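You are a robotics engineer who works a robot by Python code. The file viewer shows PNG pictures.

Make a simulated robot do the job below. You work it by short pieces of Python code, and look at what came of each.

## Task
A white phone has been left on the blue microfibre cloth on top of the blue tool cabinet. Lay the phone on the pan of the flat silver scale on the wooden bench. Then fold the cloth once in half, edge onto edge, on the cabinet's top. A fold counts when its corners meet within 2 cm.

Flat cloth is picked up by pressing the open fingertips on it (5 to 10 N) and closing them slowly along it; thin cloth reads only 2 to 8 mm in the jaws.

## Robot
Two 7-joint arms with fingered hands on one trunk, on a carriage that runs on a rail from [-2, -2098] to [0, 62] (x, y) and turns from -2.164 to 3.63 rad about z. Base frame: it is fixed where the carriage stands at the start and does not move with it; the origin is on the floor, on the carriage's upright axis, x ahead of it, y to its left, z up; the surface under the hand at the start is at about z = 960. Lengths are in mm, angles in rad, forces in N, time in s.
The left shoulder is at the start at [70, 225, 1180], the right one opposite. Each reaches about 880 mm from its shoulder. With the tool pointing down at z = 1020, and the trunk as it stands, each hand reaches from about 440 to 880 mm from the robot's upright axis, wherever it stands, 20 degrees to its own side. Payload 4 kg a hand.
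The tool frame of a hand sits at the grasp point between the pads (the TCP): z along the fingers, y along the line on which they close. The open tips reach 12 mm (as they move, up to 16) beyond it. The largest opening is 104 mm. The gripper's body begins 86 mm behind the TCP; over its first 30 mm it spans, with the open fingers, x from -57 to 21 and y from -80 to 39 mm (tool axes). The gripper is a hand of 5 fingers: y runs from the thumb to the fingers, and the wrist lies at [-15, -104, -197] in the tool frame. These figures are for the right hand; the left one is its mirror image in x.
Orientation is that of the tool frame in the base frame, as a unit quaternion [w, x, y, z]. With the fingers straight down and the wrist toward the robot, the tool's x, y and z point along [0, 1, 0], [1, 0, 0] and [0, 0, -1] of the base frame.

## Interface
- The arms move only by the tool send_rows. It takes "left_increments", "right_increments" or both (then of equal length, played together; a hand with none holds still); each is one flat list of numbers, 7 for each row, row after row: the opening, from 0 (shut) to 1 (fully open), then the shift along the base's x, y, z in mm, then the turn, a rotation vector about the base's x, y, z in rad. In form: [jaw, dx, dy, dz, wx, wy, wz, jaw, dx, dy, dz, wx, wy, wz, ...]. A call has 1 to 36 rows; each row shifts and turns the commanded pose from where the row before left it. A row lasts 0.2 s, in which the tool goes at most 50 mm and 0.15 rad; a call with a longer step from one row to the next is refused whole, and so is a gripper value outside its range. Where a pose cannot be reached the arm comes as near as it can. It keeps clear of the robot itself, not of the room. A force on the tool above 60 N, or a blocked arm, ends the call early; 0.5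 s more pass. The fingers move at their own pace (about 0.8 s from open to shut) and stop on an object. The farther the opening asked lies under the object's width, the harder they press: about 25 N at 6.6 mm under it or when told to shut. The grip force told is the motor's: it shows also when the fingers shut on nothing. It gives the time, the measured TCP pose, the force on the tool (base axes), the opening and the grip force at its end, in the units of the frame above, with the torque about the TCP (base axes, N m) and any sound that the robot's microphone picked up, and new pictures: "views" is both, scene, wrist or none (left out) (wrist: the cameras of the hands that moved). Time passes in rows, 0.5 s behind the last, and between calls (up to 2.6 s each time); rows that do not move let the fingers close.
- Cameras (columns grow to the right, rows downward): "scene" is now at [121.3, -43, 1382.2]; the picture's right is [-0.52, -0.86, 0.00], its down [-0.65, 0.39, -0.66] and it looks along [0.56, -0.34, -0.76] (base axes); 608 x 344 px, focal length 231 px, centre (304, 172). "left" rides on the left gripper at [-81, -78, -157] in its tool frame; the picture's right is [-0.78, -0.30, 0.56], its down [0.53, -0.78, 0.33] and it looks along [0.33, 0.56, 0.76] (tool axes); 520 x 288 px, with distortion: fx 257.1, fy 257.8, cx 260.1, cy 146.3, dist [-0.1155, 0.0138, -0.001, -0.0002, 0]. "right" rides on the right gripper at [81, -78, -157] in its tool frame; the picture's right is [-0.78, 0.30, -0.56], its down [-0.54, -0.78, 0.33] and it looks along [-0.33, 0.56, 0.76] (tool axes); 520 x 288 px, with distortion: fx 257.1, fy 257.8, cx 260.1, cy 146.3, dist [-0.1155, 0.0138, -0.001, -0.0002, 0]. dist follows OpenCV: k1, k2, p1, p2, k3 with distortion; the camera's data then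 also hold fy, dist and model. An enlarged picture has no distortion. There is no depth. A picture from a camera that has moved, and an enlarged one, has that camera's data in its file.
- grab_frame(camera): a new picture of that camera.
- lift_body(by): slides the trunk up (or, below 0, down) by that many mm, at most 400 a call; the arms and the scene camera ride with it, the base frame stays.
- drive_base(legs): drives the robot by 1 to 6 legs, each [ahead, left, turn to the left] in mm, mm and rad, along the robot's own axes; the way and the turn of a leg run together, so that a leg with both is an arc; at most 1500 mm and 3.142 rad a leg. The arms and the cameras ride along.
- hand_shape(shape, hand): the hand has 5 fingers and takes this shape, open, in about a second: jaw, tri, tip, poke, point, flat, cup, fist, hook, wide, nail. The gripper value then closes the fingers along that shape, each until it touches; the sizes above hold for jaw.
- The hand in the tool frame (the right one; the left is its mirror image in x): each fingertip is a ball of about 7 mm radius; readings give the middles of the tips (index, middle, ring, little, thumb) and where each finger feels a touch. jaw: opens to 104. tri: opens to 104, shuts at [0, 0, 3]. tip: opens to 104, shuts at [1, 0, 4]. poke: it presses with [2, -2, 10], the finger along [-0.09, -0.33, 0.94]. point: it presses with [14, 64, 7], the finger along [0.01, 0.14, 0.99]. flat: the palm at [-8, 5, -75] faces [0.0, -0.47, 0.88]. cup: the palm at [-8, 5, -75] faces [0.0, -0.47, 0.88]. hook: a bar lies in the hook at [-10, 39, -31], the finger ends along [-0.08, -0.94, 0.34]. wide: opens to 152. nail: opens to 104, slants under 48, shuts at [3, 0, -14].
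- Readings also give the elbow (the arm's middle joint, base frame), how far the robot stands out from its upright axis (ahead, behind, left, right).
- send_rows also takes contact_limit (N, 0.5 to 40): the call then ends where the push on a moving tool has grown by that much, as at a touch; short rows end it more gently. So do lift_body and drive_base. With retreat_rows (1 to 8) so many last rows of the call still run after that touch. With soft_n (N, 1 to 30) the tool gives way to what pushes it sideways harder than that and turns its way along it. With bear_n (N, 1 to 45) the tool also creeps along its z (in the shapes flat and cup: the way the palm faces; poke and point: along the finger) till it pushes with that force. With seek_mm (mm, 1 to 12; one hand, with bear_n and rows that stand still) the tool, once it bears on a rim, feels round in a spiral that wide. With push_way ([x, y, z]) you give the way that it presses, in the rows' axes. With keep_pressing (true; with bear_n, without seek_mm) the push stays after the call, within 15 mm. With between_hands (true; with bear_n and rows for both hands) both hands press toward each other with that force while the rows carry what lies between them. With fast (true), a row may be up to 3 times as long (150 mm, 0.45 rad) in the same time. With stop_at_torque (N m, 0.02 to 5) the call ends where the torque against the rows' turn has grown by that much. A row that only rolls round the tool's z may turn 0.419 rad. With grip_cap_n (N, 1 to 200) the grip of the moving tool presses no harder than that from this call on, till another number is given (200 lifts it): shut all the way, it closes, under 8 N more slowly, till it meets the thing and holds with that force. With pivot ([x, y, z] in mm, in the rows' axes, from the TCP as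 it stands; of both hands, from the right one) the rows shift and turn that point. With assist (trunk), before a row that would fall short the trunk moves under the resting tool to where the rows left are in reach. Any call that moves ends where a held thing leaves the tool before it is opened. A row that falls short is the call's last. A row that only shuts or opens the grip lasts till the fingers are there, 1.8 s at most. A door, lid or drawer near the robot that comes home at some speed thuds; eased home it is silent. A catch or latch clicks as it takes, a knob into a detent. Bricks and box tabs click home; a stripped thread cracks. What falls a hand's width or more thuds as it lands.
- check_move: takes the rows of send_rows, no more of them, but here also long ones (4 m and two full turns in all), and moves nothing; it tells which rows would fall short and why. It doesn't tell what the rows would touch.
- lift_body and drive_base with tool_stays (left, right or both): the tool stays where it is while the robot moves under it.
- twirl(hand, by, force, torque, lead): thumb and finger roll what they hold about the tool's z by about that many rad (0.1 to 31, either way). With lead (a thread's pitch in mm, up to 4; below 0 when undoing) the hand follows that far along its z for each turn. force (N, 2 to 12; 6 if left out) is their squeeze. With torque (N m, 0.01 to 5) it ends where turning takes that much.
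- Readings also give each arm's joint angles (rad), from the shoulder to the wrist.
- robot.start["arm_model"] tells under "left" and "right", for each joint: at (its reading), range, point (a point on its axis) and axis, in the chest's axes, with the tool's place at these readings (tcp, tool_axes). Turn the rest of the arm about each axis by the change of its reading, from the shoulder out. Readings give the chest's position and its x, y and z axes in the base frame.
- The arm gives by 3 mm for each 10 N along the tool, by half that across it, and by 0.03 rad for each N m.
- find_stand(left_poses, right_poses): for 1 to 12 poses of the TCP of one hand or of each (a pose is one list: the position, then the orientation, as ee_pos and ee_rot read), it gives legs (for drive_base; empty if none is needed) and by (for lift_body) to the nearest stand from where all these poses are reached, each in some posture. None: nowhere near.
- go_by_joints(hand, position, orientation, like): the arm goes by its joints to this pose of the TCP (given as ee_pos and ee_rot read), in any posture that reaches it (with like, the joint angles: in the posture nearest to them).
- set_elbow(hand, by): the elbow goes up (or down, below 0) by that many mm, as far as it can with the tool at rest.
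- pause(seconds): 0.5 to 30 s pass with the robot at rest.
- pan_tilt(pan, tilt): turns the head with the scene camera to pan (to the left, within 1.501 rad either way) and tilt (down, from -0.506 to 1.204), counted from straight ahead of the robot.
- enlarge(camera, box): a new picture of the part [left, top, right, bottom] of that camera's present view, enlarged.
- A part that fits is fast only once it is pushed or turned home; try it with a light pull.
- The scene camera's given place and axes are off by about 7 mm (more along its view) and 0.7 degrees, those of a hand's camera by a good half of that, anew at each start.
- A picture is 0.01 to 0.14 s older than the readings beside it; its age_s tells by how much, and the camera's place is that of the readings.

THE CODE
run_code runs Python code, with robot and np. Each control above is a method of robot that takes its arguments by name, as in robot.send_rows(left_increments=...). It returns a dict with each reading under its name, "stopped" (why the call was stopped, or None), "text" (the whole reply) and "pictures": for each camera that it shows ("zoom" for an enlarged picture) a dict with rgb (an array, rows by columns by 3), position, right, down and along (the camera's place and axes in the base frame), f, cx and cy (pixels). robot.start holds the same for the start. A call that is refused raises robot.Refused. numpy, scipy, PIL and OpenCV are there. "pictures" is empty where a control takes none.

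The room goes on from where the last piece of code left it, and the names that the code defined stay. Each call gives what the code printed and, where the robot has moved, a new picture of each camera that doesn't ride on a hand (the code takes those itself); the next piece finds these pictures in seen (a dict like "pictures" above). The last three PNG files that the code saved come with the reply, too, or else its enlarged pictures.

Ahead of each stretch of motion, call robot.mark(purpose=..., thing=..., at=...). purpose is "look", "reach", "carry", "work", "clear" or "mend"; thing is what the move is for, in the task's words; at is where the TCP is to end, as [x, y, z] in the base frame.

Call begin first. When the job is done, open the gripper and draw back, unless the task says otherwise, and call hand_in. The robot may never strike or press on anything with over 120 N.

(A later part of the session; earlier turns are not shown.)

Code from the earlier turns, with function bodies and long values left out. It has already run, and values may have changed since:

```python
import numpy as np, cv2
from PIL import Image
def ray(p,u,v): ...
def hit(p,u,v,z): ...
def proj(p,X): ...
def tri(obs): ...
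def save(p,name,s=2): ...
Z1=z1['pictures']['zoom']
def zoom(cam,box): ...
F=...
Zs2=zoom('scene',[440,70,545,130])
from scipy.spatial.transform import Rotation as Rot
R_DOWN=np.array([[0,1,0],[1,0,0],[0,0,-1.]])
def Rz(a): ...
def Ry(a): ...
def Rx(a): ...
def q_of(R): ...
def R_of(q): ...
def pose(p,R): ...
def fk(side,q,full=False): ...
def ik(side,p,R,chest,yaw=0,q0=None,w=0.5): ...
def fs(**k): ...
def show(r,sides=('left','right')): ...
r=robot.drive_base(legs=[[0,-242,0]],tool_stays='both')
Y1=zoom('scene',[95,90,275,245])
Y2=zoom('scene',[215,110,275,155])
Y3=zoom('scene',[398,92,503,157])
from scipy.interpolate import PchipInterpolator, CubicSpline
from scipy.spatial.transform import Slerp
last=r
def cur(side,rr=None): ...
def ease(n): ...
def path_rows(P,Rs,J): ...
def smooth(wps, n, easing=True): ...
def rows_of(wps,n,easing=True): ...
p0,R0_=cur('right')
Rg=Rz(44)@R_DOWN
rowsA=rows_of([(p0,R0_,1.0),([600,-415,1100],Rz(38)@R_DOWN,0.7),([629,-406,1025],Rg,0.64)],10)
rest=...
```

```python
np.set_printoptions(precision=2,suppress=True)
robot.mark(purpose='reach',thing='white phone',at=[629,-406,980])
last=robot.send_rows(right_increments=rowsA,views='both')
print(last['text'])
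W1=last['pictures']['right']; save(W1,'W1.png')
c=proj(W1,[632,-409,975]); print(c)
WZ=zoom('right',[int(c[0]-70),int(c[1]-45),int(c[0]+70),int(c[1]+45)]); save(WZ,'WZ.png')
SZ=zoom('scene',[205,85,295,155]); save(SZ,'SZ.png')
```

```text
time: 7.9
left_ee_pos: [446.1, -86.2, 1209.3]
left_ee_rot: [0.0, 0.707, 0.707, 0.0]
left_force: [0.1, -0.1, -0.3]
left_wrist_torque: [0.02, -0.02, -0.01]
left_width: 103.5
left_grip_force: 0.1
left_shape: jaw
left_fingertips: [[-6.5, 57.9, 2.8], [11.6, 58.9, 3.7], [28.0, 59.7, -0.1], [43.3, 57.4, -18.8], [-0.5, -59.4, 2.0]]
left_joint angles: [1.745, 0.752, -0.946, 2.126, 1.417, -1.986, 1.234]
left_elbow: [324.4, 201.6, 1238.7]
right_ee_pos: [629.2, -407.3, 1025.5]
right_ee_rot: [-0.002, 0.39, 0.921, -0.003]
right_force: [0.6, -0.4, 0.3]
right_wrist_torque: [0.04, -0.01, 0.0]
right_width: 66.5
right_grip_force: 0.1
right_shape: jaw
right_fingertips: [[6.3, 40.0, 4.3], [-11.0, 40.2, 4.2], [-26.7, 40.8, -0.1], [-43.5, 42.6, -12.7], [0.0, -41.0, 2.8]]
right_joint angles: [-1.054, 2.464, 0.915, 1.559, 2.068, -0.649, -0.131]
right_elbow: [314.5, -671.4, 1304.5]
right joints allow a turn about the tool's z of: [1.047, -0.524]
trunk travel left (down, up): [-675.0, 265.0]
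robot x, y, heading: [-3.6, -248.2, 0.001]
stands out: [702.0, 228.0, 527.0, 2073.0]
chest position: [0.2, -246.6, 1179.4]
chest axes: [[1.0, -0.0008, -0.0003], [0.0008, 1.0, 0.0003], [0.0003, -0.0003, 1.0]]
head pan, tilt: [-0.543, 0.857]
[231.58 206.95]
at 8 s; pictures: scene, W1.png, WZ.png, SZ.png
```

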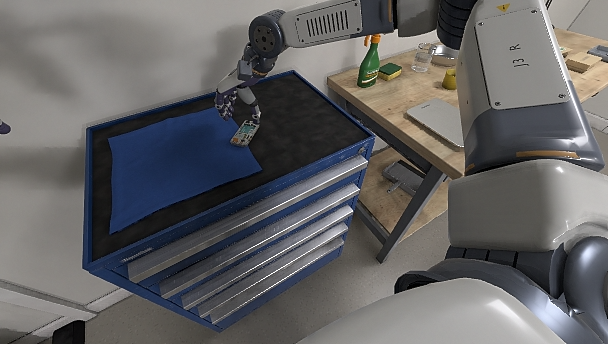

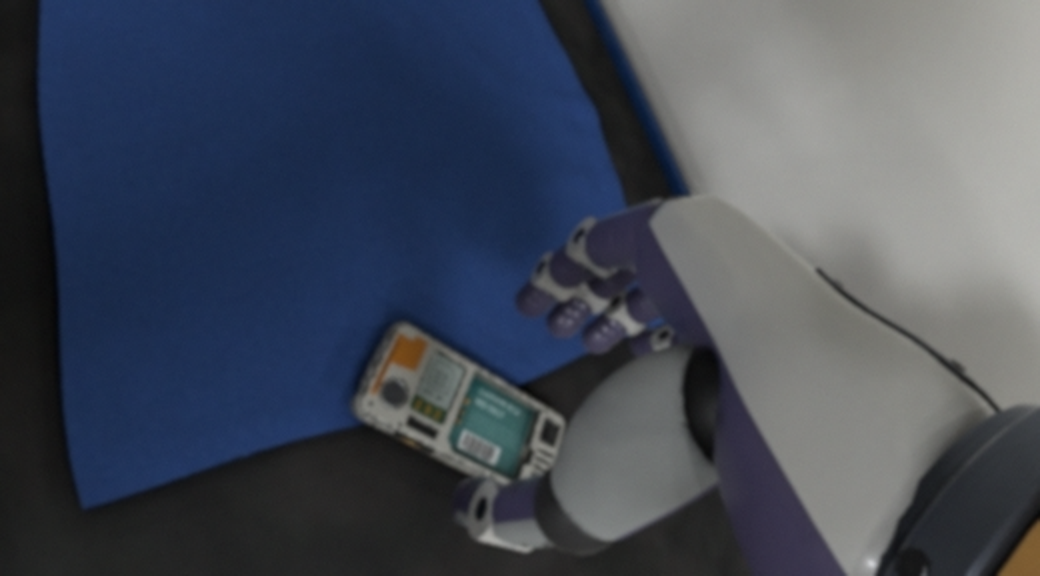

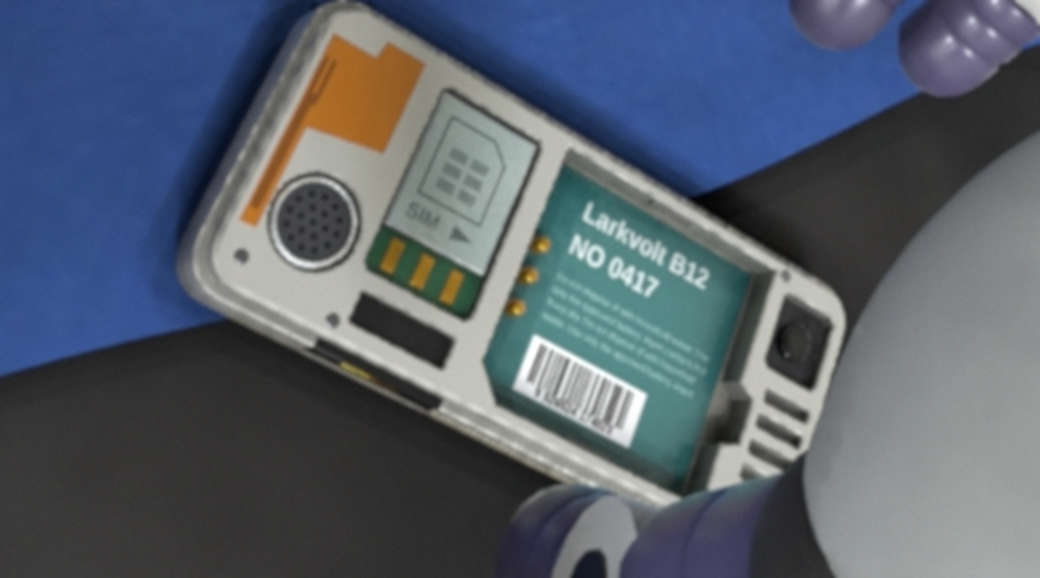

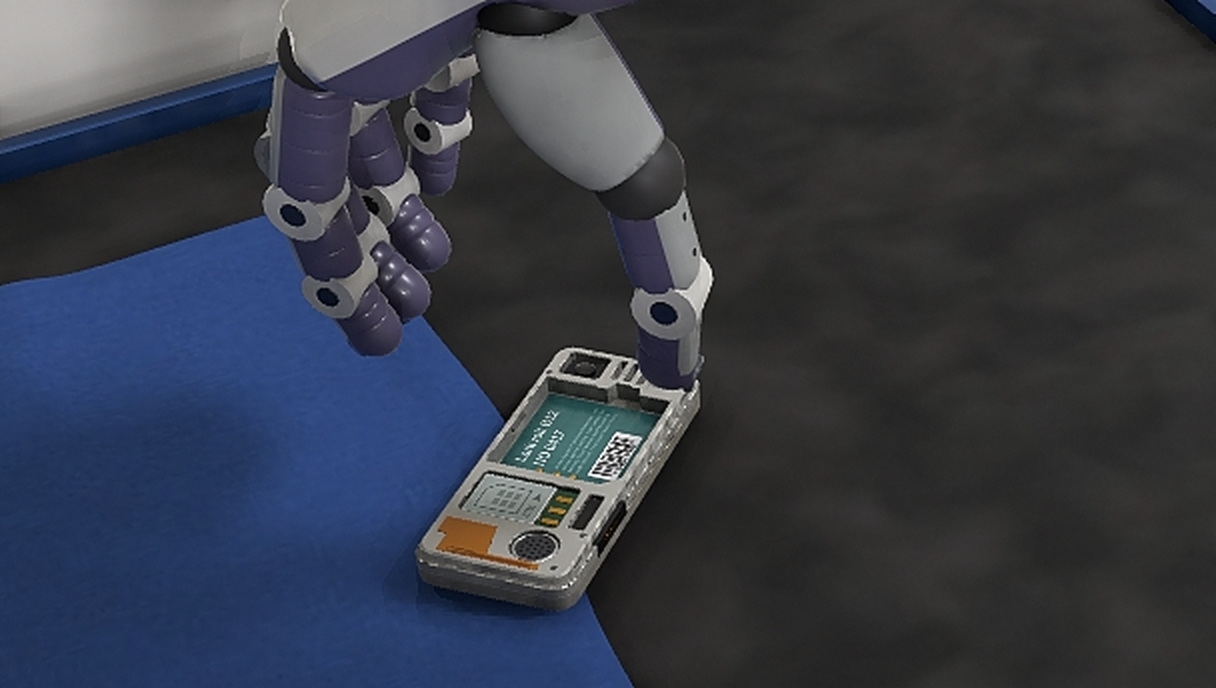

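```python
Wf={'spk':(313/2,221/2),'scrA':(785/2,276/2),'scrC':(241/2,257/2)}
for k,(u,v) in Wf.items():
    o=F[k]; print(k,'RR',tri([o[2],(WZ,u,v)]),'RRS',tri([o[2],o[3],(WZ,u,v)])[0],'WS',tri([o[3],(WZ,u,v)]))
def tips(side,rr=None):
    rr=rr or last; p,R=cur(side,rr); return np.array(rr[side+'_fingertips'])@R.T+p
T=tips('right'); print(T)
print('SZ',[(2*proj(SZ,t)).round(0) for t in T]); print('WZ',[(2*proj(WZ,t)).round(0) for t in T]); print('W1',[(2*proj(W1,t)).round(0) for t in T])
p,R=cur('right')
for z in (973,975,977):
    pts=np.array([hit(WZ,u/2,v/2,z) for u,v in [(400,25),(800,265),(230,305),(640,505),(300,20),(205,240),(845,320),(810,460)]])
    print(z,((pts-p)@R)[:,:2].round(1).tolist())
```

```text
spk RR (array([ 602.25, -390.13,  978.84]), [0.25975599813517525, 0.2597559981350693]) RRS [ 605.52 -389.86  972.29] WS (array([ 604.91, -389.68,  972.49]), [0.3730397931929064, 0.37303979319304603])
scrA RR (array([ 665.47, -421.41,  989.15]), [0.12350831474406826, 0.12350831474397184]) RRS [ 683.12 -423.49  966.43] WS (array([ 682.73, -423.15,  966.8 ]), [0.7041942165267295, 0.7041942165265787])
scrC RR (array([ 591.69, -391.58,  978.38]), [0.1943280168920745, 0.19432801689210166]) RRS [ 594.54 -391.25  972.22] WS (array([ 593.99, -391.01,  972.37]), [0.49667829861848517, 0.49667829861847707])
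[[ 653.51 -374.96 1020.93]
 [ 665.7  -387.24 1021.  ]
 [ 677.08 -398.08 1025.28]
 [ 690.14 -408.84 1037.84]
 [ 599.74 -435.84 1022.99]]
SZ [array([380., 321.]), array([409., 283.]), array([430., 237.]), array([440., 162.]), array([673., 348.])]
WZ [array([738., -61.]), array([835.,   3.]), array([939.,  49.]), array([1091.,   75.]), array([576., 560.])]
W1 [array([530., 302.]), array([561., 323.]), array([595., 338.]), array([644., 346.]), array([478., 500.])]
973 [[30.8, 26.7], [-47.3, 27.2], [34.5, -20.4], [-32.9, -18.9], [44.2, 19.3], [41.4, -14.5], [-58.7, 22.9], [-59.3, -0.7]]
975 [[31.3, 25.7], [-46.1, 26.2], [34.9, -20.9], [-31.8, -19.5], [44.5, 18.3], [41.8, -15.1], [-57.3, 22.0], [-57.9, -1.4]]
977 [[31.8, 24.8], [-44.8, 25.2], [35.4, -21.5], [-30.7, -20.0], [44.9, 17.4], [42.2, -15.7], [-56.0, 21.0], [-56.6, -2.2]]
at 8 s; pictures: none, as the robot has not moved
```

```python
p,R=cur('right')
tgt=np.array([633.2,-407.2,974.0])
rows=[0.64,(tgt-p)[0]/2,(tgt-p)[1]/2,-15,0,0,0]*2
rem=p[2]-30-tgt[2]
rows+=[0.64,0,0,-(rem-12),0,0,0]+[0.64,0,0,-3,0,0,0]*4
last=robot.send_rows(right_increments=rows,contact_limit=2.5,views='wrist')
print(last['text'])
W2=last['pictures']['right']
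WZ=zoom('right',[215,150,355,250]); save(WZ,'WZ.png')
SZ=zoom('scene',[215,105,275,155]); save(SZ,'SZ.png')
```

```text
time: 10.7
left_ee_pos: [445.7, -85.8, 1209.4]
left_ee_rot: [0.0, 0.707, 0.707, 0.0]
left_force: [-0.2, -0.3, 0.8]
left_wrist_torque: [0.01, -0.01, 0.0]
left_width: 103.5
left_grip_force: 0.2
left_shape: jaw
left_fingertips: [[-6.5, 57.9, 2.8], [11.6, 58.9, 3.7], [28.0, 59.7, -0.1], [43.3, 57.4, -18.8], [-0.5, -59.4, 2.0]]
left_joint angles: [1.745, 0.752, -0.946, 2.126, 1.417, -1.986, 1.234]
left_elbow: [324.4, 201.6, 1238.7]
right_ee_pos: [631.8, -405.3, 975.0]
right_ee_rot: [-0.001, 0.391, 0.92, -0.002]
right_force: [0.2, -0.3, 2.6]
right_wrist_torque: [0.03, -0.08, -0.03]
right_width: 66.5
right_grip_force: 0.1
right_shape: jaw
right_fingertips: [[6.3, 40.0, 4.3], [-11.0, 40.2, 4.2], [-26.7, 40.8, -0.1], [-43.5, 42.6, -12.7], [0.0, -41.0, 2.8]]
right_joint angles: [-1.138, 2.48, 0.881, 1.553, 2.023, -0.548, -0.124]
right_elbow: [325.7, -668.9, 1282.5]
right joints allow a turn about the tool's z of: [0.175, -0.349]
trunk travel left (down, up): [-675.0, 265.0]
robot x, y, heading: [-3.6, -248.2, 0.001]
stands out: [705.0, 228.0, 527.0, 2073.0]
chest position: [-0.2, -246.3, 1179.4]
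chest axes: [[1.0, -0.0007, 0.0001], [0.0007, 1.0, 0.0], [-0.0001, 0.0, 1.0]]
head pan, tilt: [-0.543, 0.857]
at 11 s; pictures: scene, WZ.png, SZ.png
```

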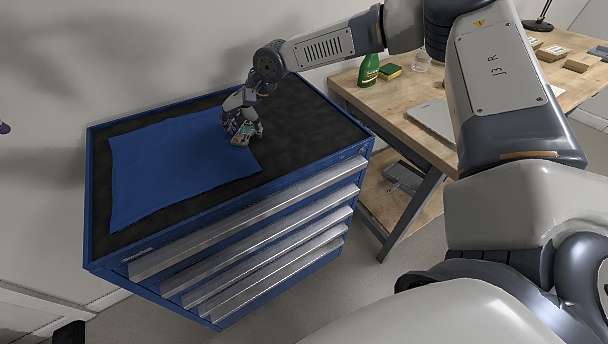

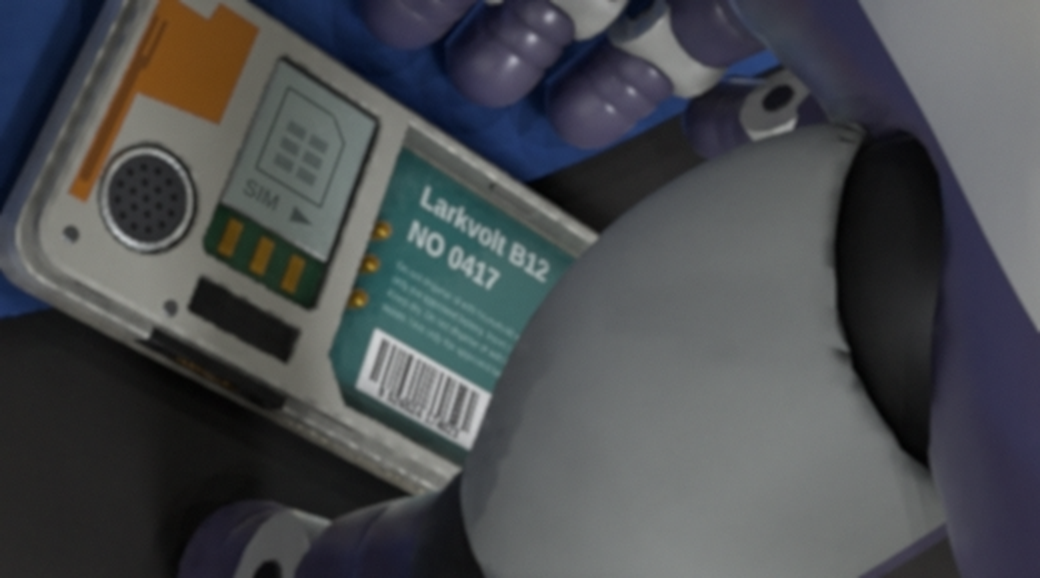

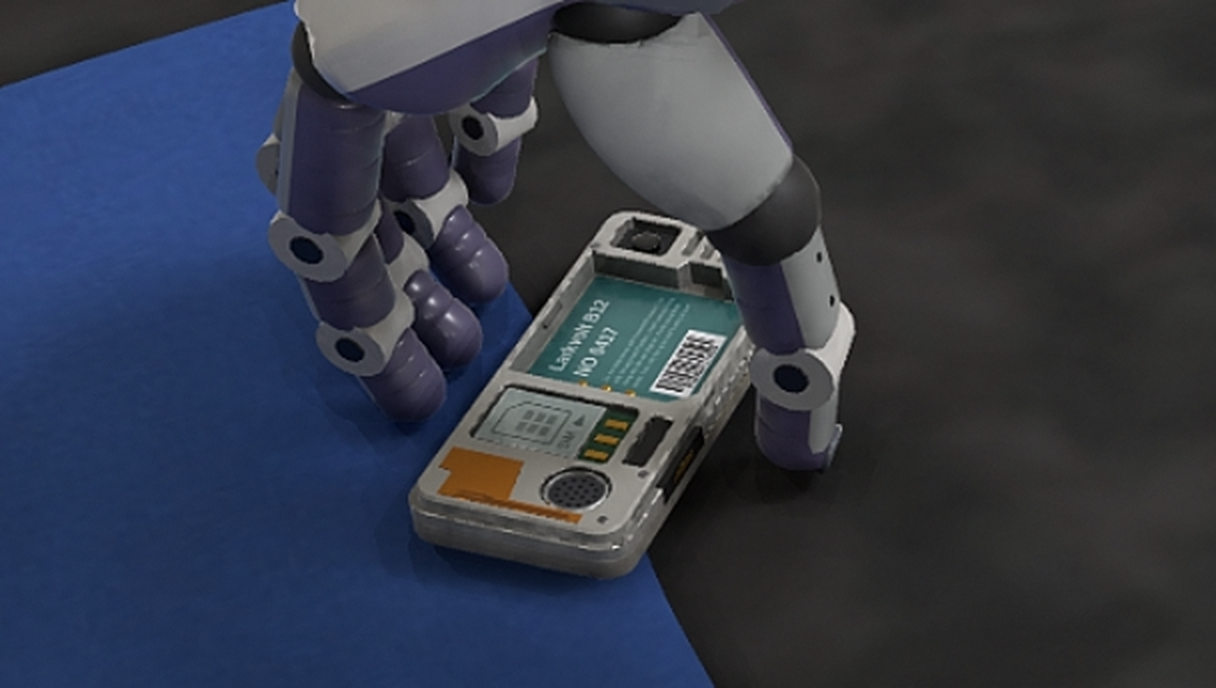

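```python
p,R=cur('right')
w=-0.075*R[:,0]
rows=[0.58,0,0,0,*(w/2)]+[0.52,0,0,0,*(w/2)]+[0.44,0,0,0,0,0,0]+[0.3,0,0,0,0,0,0]*2
rows=[float(v) for v in rows]
print(robot.check_move(right_increments=rows)['text'])
last=robot.send_rows(right_increments=rows,grip_cap_n=14,views='wrist')
print(last['text'])
WZ=zoom('right',[195,140,355,260]); save(WZ,'WZ.png')
SZ=zoom('scene',[215,105,275,155]); save(SZ,'SZ.png')
```

```text
every row is in reach
right fingertips at the last pose, as now bent (base frame): [[657.0, -373.0, 974.0], [669.0, -385.0, 974.0], [680.0, -396.0, 978.0], [692.0, -407.0, 991.0], [603.0, -434.0, 968.0]]
time: 12.5
left_ee_pos: [445.6, -85.7, 1209.3]
left_ee_rot: [0.0, 0.707, 0.707, 0.0]
left_force: [-0.4, -0.4, -0.9]
left_mean force: [-0.06, 0.12, 0.18]
left_wrist_torque: [0.0, 0.01, 0.01]
left_width: 103.5
left_grip_force: 0.0
left_shape: jaw
left_fingertips: [[-6.5, 57.9, 2.8], [11.6, 58.9, 3.7], [28.0, 59.7, -0.1], [43.3, 57.4, -18.8], [-0.5, -59.4, 2.0]]
left_joint angles: [1.745, 0.752, -0.946, 2.126, 1.417, -1.986, 1.234]
left_elbow: [324.4, 201.6, 1238.7]
right_ee_pos: [631.8, -405.2, 975.4]
right_ee_rot: [0.016, 0.391, 0.92, 0.033]
right_force: [-0.4, 0.3, 2.6]
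right_mean force: [0.17, 0.2, 1.37]
right_wrist_torque: [-0.03, 0.01, -0.01]
right_width: 39.5
right_grip_force: 5.0
right_shape: jaw
right_fingertips: [[5.9, 29.0, 3.6], [-10.8, 30.0, 4.2], [-26.8, 29.6, 0.6], [-42.9, 24.8, -12.1], [0.6, -26.6, 3.0]]
right_touch: [[6.5, 24.0, 6.9], [-10.9, 23.7, 6.5], [-26.9, 23.0, 2.1], -, [0.9, -20.5, 6.3]]
right_joint angles: [-1.14, 2.436, 0.876, 1.599, 1.99, -0.461, -0.117]
right_elbow: [323.0, -677.8, 1281.5]
right joints allow a turn about the tool's z of: [0.0, 0.0]
trunk travel left (down, up): [-675.0, 265.0]
robot x, y, heading: [-3.6, -248.2, 0.001]
stands out: [699.0, 228.0, 527.0, 2073.0]
chest position: [-0.2, -246.2, 1179.4]
chest axes: [[1.0, -0.0007, 0.0002], [0.0007, 1.0, -0.0001], [-0.0002, 0.0001, 1.0]]
head pan, tilt: [-0.543, 0.857]
at 13 s; pictures: scene, WZ.png, SZ.png
```

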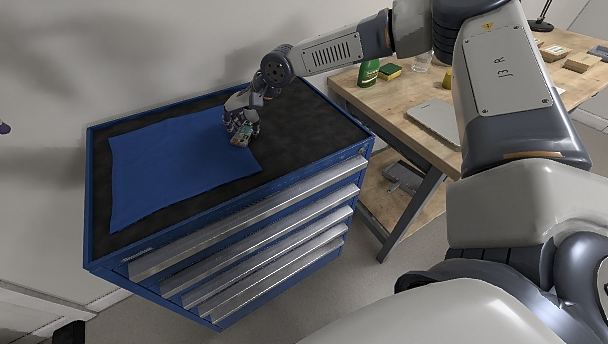

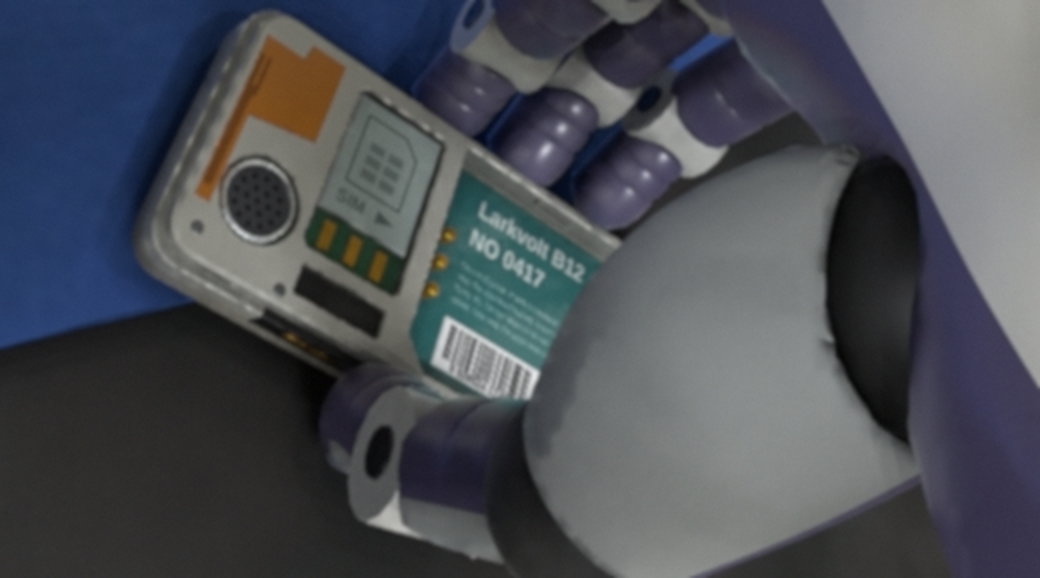

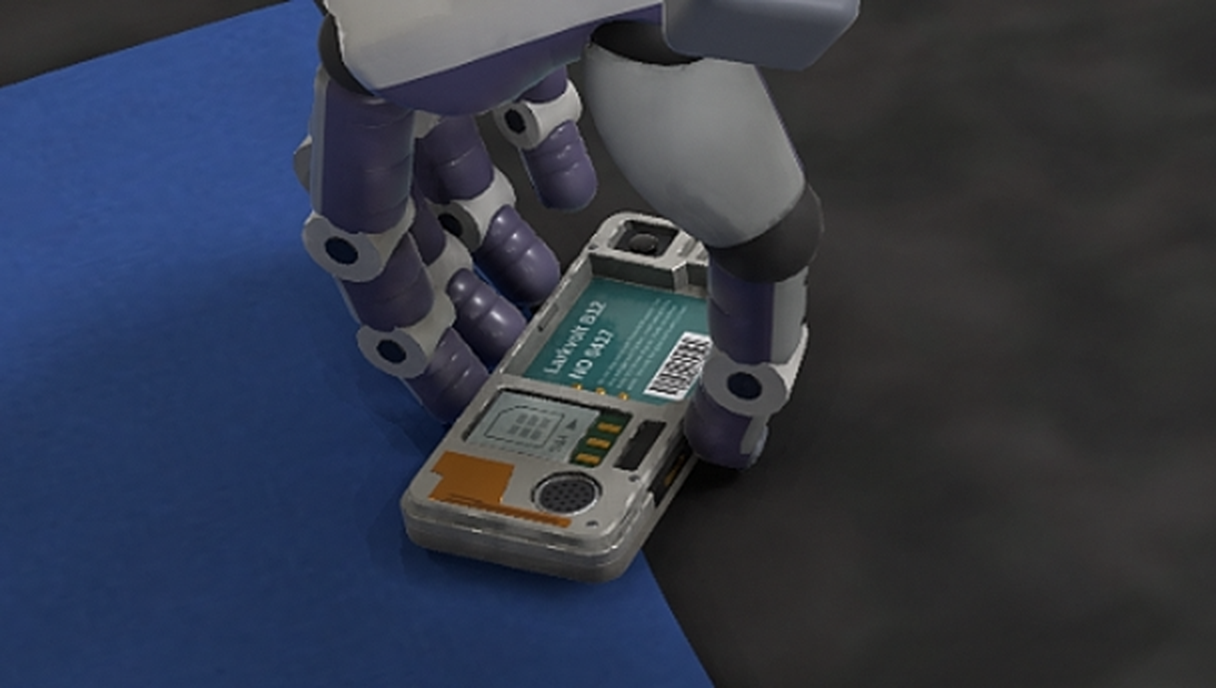

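```python
rows=[0.45,0,0,-1.0,0,0,0]+[0.45,0,0,-1.8,0,0,0]+[0.45,0,0,0,0,0,0]+[0.25,0,0,0,0,0,0]*3
last=robot.send_rows(right_increments=rows,grip_cap_n=14,views='wrist')
def brief(r,side):
    print('t',r['time'],'stopped',r['stopped'])
    for k in ('ee_pos','ee_rot','force','mean force','wrist_torque','width','grip_force','fingertips','touch','joint angles'):
        if side+'_'+k in r: print(' ',side,k,r[side+'_'+k])
brief(last,'right')
WZ=zoom('right',[195,140,355,260]); save(WZ,'WZ.png')
SZ=zoom('scene',[215,105,275,155]); save(SZ,'SZ.png')
```

```text
t 14.0 stopped None
  right ee_pos [631.5, -404.8, 974.1]
  right ee_rot [0.015, 0.389, 0.92, 0.032]
  right force [-0.7, -1.0, 5.4]
  right mean force [-0.04, 0.07, 4.75]
  right wrist_torque [-0.04, 0.03, 0.01]
  right width 39.3
  right grip_force 4.4
  right fingertips [[7.1, 27.3, 4.8], [-11.0, 28.3, 3.6], [-27.4, 26.9, 0.9], [-43.9, 24.4, -12.1], [0.4, -26.2, 3.0]]
  right touch [[5.5, 23.6, 5.5], [-10.3, 23.5, 6.2], [-29.0, 22.1, 0.4], None, [0.7, -22.9, 7.1]]
  right joint angles [-1.141, 2.436, 0.874, 1.6, 1.988, -0.459, -0.117]
at 14 s; pictures: scene, WZ.png, SZ.png
```

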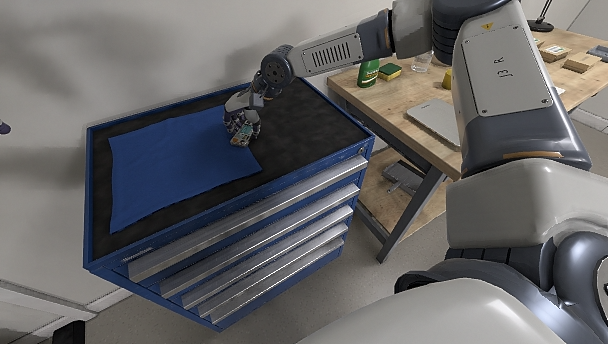

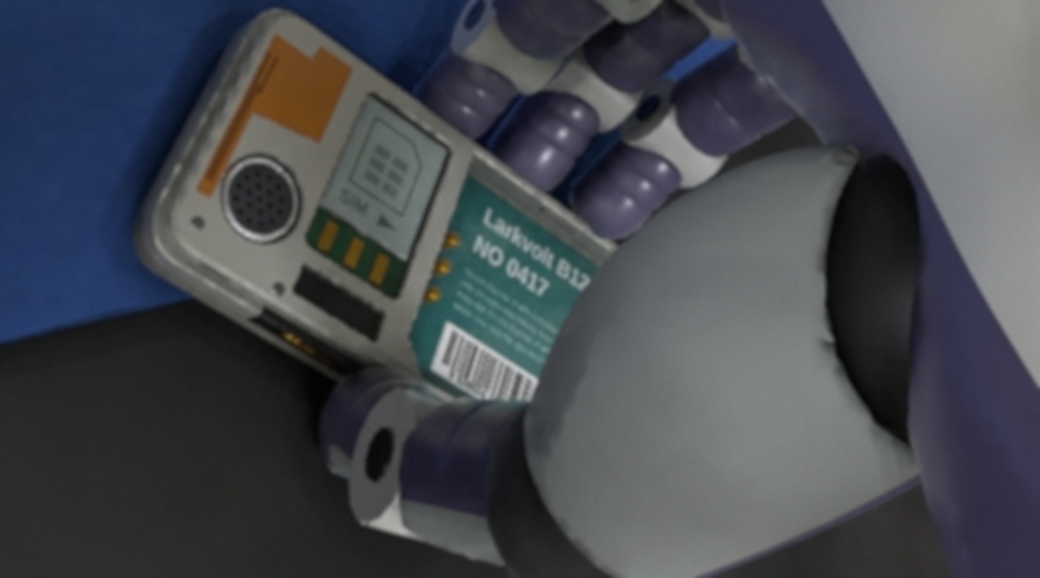

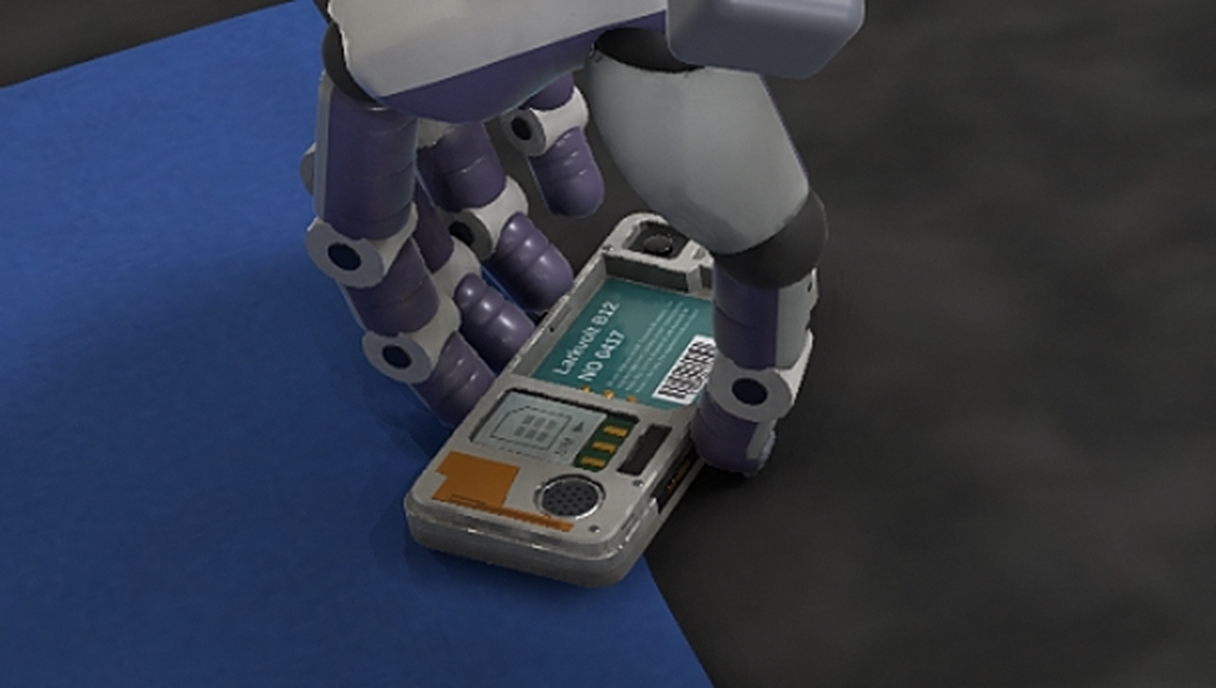

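```python
robot.mark(purpose='carry',thing='white phone',at=[430,-1015,937])
rows=[0.25,0,0,3,0,0,0]+[0.25,0,0,5,0,0,0]+[0.25,0,0,7,0,0,0]+[0.25,0,0,7,0,0,0]
last=robot.send_rows(right_increments=rows,views='wrist')
brief(last,'right')
WZ=zoom('right',[195,140,355,260]); save(WZ,'WZ.png')
SZ=zoom('scene',[215,100,275,155]); save(SZ,'SZ.png')
```

```text
t 15.3 stopped None
  right ee_pos [632.5, -404.7, 993.9]
  right ee_rot [0.015, 0.39, 0.92, 0.033]
  right force [0.0, 0.5, -0.6]
  right wrist_torque [-0.01, -0.01, 0.01]
  right width 37.3
  right grip_force 10.2
  right fingertips [[6.2, 26.6, 4.1], [-10.7, 27.7, 3.8], [-28.2, 26.1, -0.2], [-42.2, 22.9, -12.1], [0.4, -26.2, 3.0]]
  right touch [[6.1, 22.7, 6.0], [-11.3, 22.1, 3.8], [-28.3, 21.0, 2.9], None, [0.0, -21.7, 5.7]]
  right joint angles [-1.108, 2.429, 0.892, 1.604, 2.007, -0.501, -0.119]
at 15 s; pictures: scene, WZ.png, SZ.png
```

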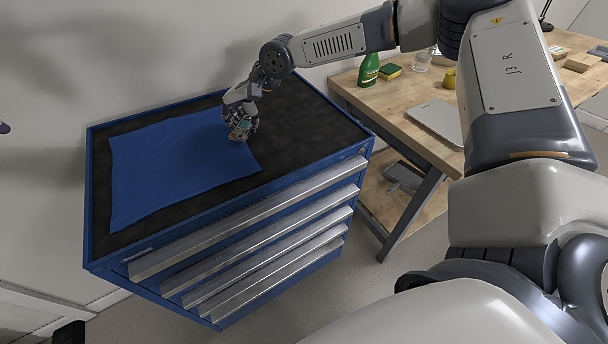

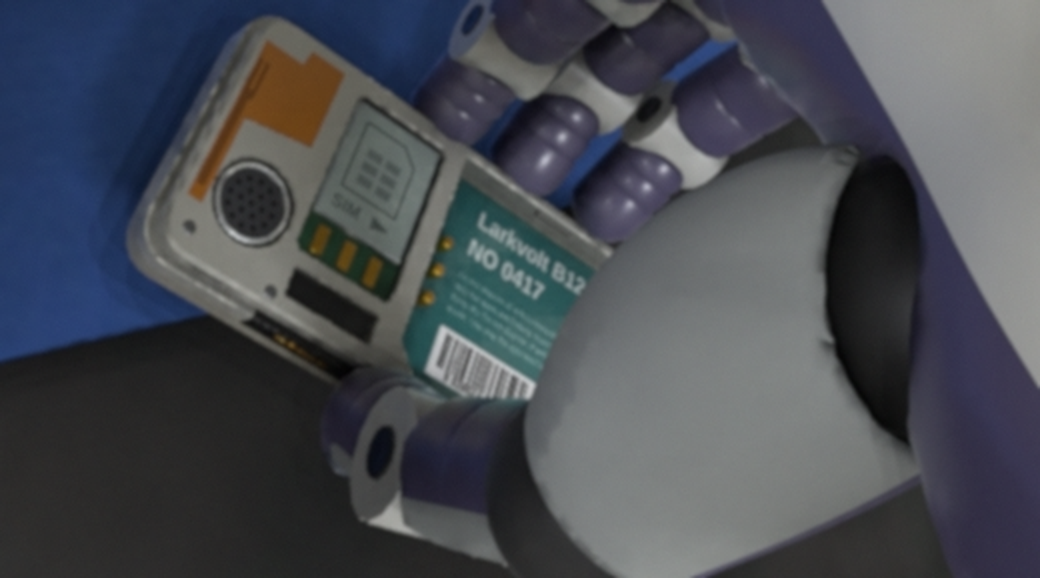

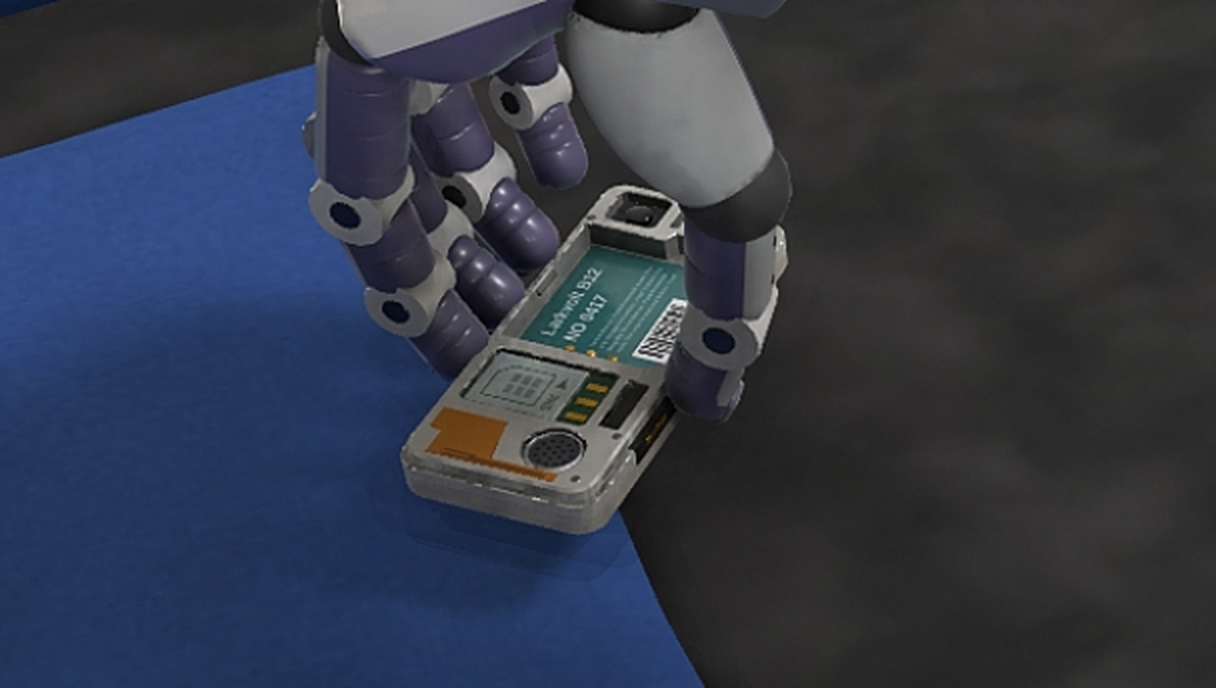

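```python
p,R=cur('right')
Rp=Rz(-40)@R_DOWN
rows=rows_of([(p,R,.25),([615,-470,1028],Rz(36)@R_DOWN,.25),([505,-800,1025],Rz(-15)@R_DOWN,.25),([445,-985,990],Rz(-38)@R_DOWN,.25),([436,-1012,963],Rp,.25)],22)
ck=robot.check_move(right_increments=rows)['text']; print(ck)
if ck.startswith('every row'):
    last=robot.send_rows(right_increments=rows,views='wrist')
    brief(last,'right')
    W3=last['pictures']['right']; save(W3,'W3.png')
    SZ=zoom('scene',[395,75,505,160]); save(SZ,'SZ.png')
```

```text
rows 22 max step 38.3 max turn 0.096
every row is in reach
right fingertips at the last pose, as now bent (base frame): [[460.0, -1026.0, 959.0], [449.0, -1039.0, 959.0], [438.0, -1051.0, 963.0], [426.0, -1060.0, 975.0], [416.0, -996.0, 960.0]]
t 20.3 stopped None
  right ee_pos [434.0, -1012.4, 961.3]
  right ee_rot [0.0, 0.907, 0.422, 0.0]
  right force [-0.2, 0.7, -0.6]
  right wrist_torque [0.01, 0.0, 0.0]
  right width 36.3
  right grip_force 14.2
  right fingertips [[7.0, 26.2, 3.7], [-11.5, 26.0, 4.3], [-27.9, 25.5, 0.0], [-42.2, 22.9, -12.1], [0.4, -26.2, 3.0]]
  right touch [[6.9, 22.1, 5.4], [-11.4, 21.9, 3.8], [-28.2, 21.0, 4.8], None, [-0.3, -21.2, 3.6]]
  right joint angles [-0.208, 1.318, 0.527, 1.244, 1.068, -1.148, 0.262]
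at 20 s; pictures: scene, W3.png, SZ.png
```

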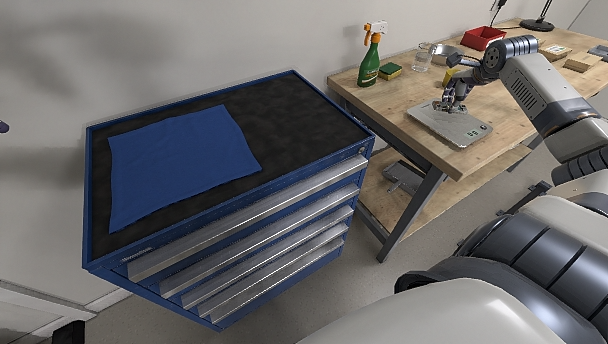

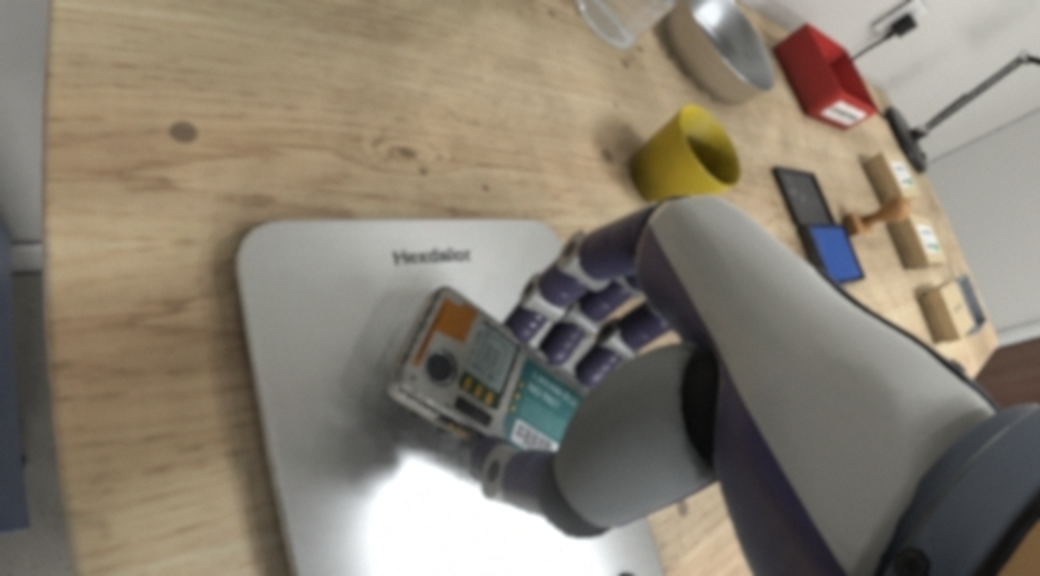

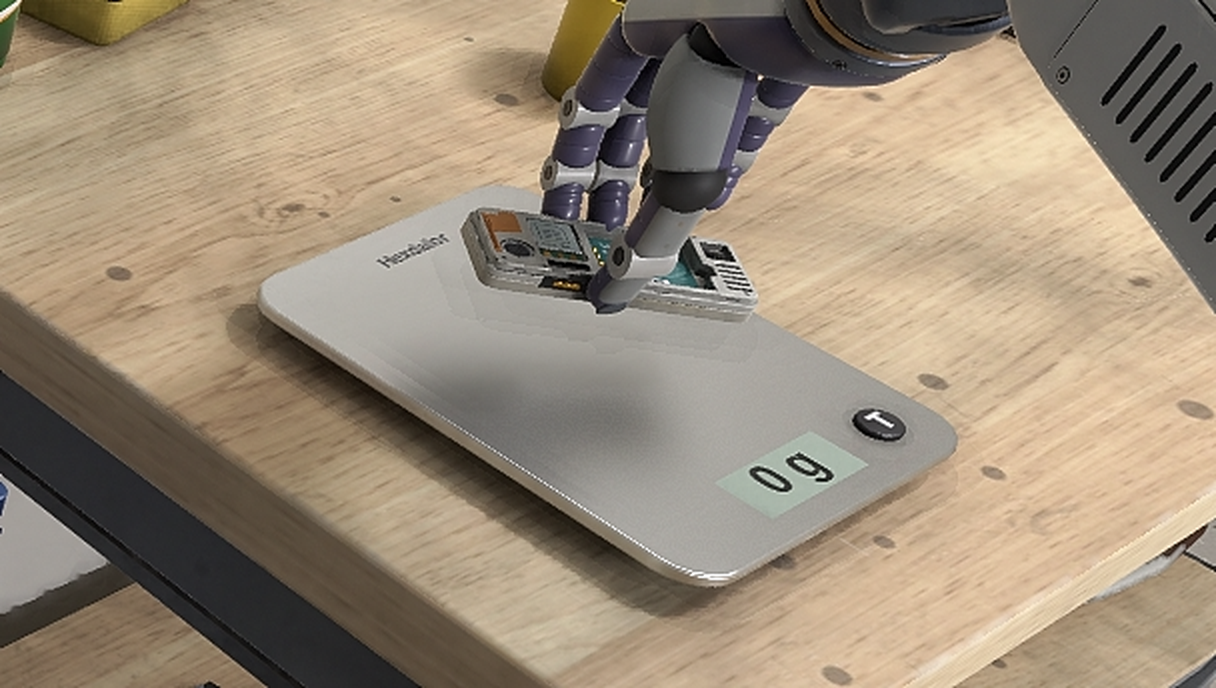

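```python
print('logo',tri([(Y3,173,77),(W3,432/2,257/2)]), hit(W3,240/2,222/2,922))
rows=[0.25,0,-1,-8,0,0,0]*2+[0.25,0,0,-3,0,0,0]*7
last=robot.send_rows(right_increments=rows,contact_limit=2.5,views='wrist')
brief(last,'right')
SZ=zoom('scene',[395,75,505,160]); save(SZ,'SZ.png')
```

```text
logo (array([  502.7 , -1016.13,   921.5 ]), [0.17767121086358664, 0.17767121086368484]) [ 521.97 -935.82  922.  ]
t 22.9 stopped stopped in row 9 (right hand): the force on the tool changed by as much as was asked; the commanded pose now lies on the row's line, as far along as the tool got
  right ee_pos [435.4, -1014.8, 932.0]
  right ee_rot [0.002, 0.906, 0.423, -0.001]
  right force [0.3, 0.2, 0.4]
  right wrist_torque [0.0, 0.0, 0.01]
  right width 36.5
  right grip_force 13.8
  right fingertips [[7.0, 26.2, 3.7], [-10.6, 26.0, 2.5], [-27.9, 25.5, 0.0], [-42.2, 22.9, -12.1], [0.5, -26.2, 3.3]]
  right touch [[7.4, 22.7, 5.4], [-10.4, 21.1, 4.1], [-27.8, 21.3, 3.6], None, [1.3, -21.1, 4.5]]
  right joint angles [-0.194, 1.288, 0.464, 1.225, 1.054, -1.086, 0.264]
at 23 s; pictures: scene, SZ.png
```

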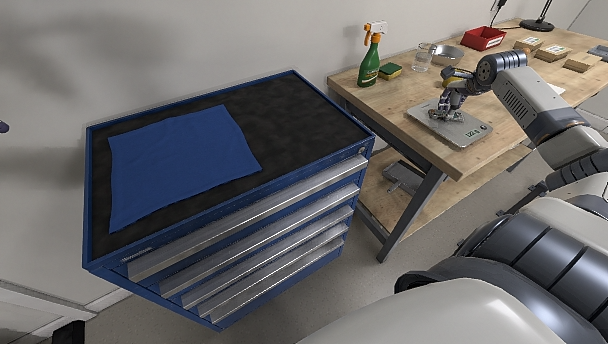

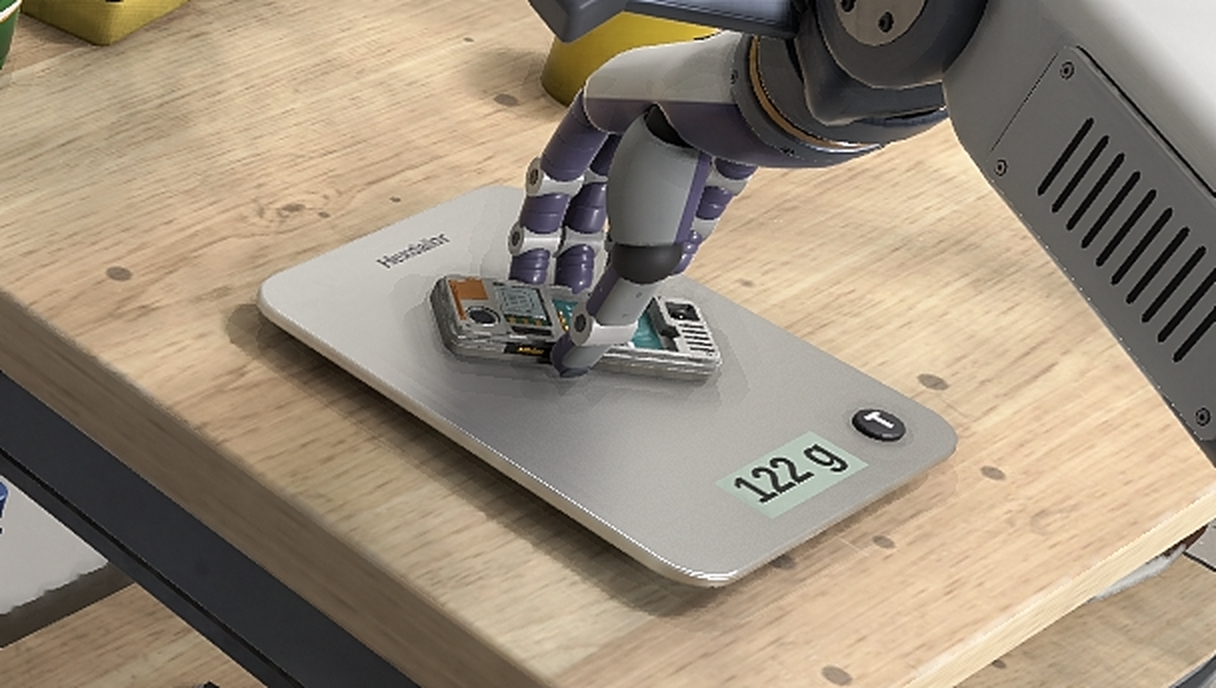

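```python
def ortho(pics,x0,x1,y0,y1,z,s=3):
    xs=np.arange(x1,x0,-1/s); ys=np.arange(y1,y0,-1/s)
    Y,X=np.meshgrid(ys,xs); P=np.stack([X,Y,np.full_like(X,z)],-1)
    acc=np.zeros(P.shape);wt=np.zeros(P.shape[:2])
    for p in pics:
        D=P-p['position']; cz=D@p['along']; x=(D@p['right'])/cz; y=(D@p['down'])/cz
        if p.get('dist') is not None:
            k1,k2,p1,p2,k3=p['dist']; r2=x*x+y*y; f=1+k1*r2+k2*r2*r2; x,y=x*f,y*f
        u=(p['cx']+p['f']*x).astype(np.float32); v=(p['cy']+p.get('fy',p['f'])*y).astype(np.float32)
        im=np.asarray(p['rgb']).astype(np.float32); H,W=im.shape[:2]
        w=np.clip(np.minimum(np.minimum(u,W-1-u),np.minimum(v,H-1-v)),0,20)*(cz>0)
        acc+=cv2.remap(im,u,v,cv2.INTER_CUBIC)*w[...,None]; wt+=w
    return np.clip(acc/np.maximum(wt,1e-6)[...,None],0,255).astype(np.uint8)
def grid(im,x0,x1,y0,y1,s,step=50):
    im=np.ascontiguousarray(im.copy())
    for x in range(int(np.ceil(x0/step))*step,int(x1)+1,step):
        v=int((x1-x)*s); cv2.line(im,(0,v),(12,v),(255,255,0),1); cv2.putText(im,str(x),(14,v+4),0,0.4,(255,255,0),1)
        for y in range(int(np.ceil(y0/step))*step,int(y1)+1,step): cv2.drawMarker(im,(int((y1-y)*s),v),(255,255,0),cv2.MARKER_CROSS,5,1)
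    for y in range(int(np.ceil(y0/step))*step,int(y1)+1,step):
        u=int((y1-y)*s); cv2.putText(im,str(y),(u-15,14),0,0.4,(255,255,0),1)
    return im
tiles=[zoom('scene',[x,y,x+100,y+56]) for x in (85,175) for y in (92,140,188)]
O=ortho(tiles,440,900,-450,-20,964,2.5)
Og=np.clip((O/255.)**0.7*300,0,255).astype(np.uint8)
Image.fromarray(grid(Og,440,900,-450,-20,2.5)).save('O.png')
tl=[zoom('left',[x,y,x+130,y+72]) for x in (255,375) for y in (0,65,135)]
O2=ortho(tl,440,900,-450,-20,964,2.5)
Image.fromarray(grid(np.clip((O2/255.)**0.7*300,0,255).astype(np.uint8),440,900,-450,-20,2.5)).save('O2.png')
```

```text
at 23 s; pictures: O.png, O2.png
```

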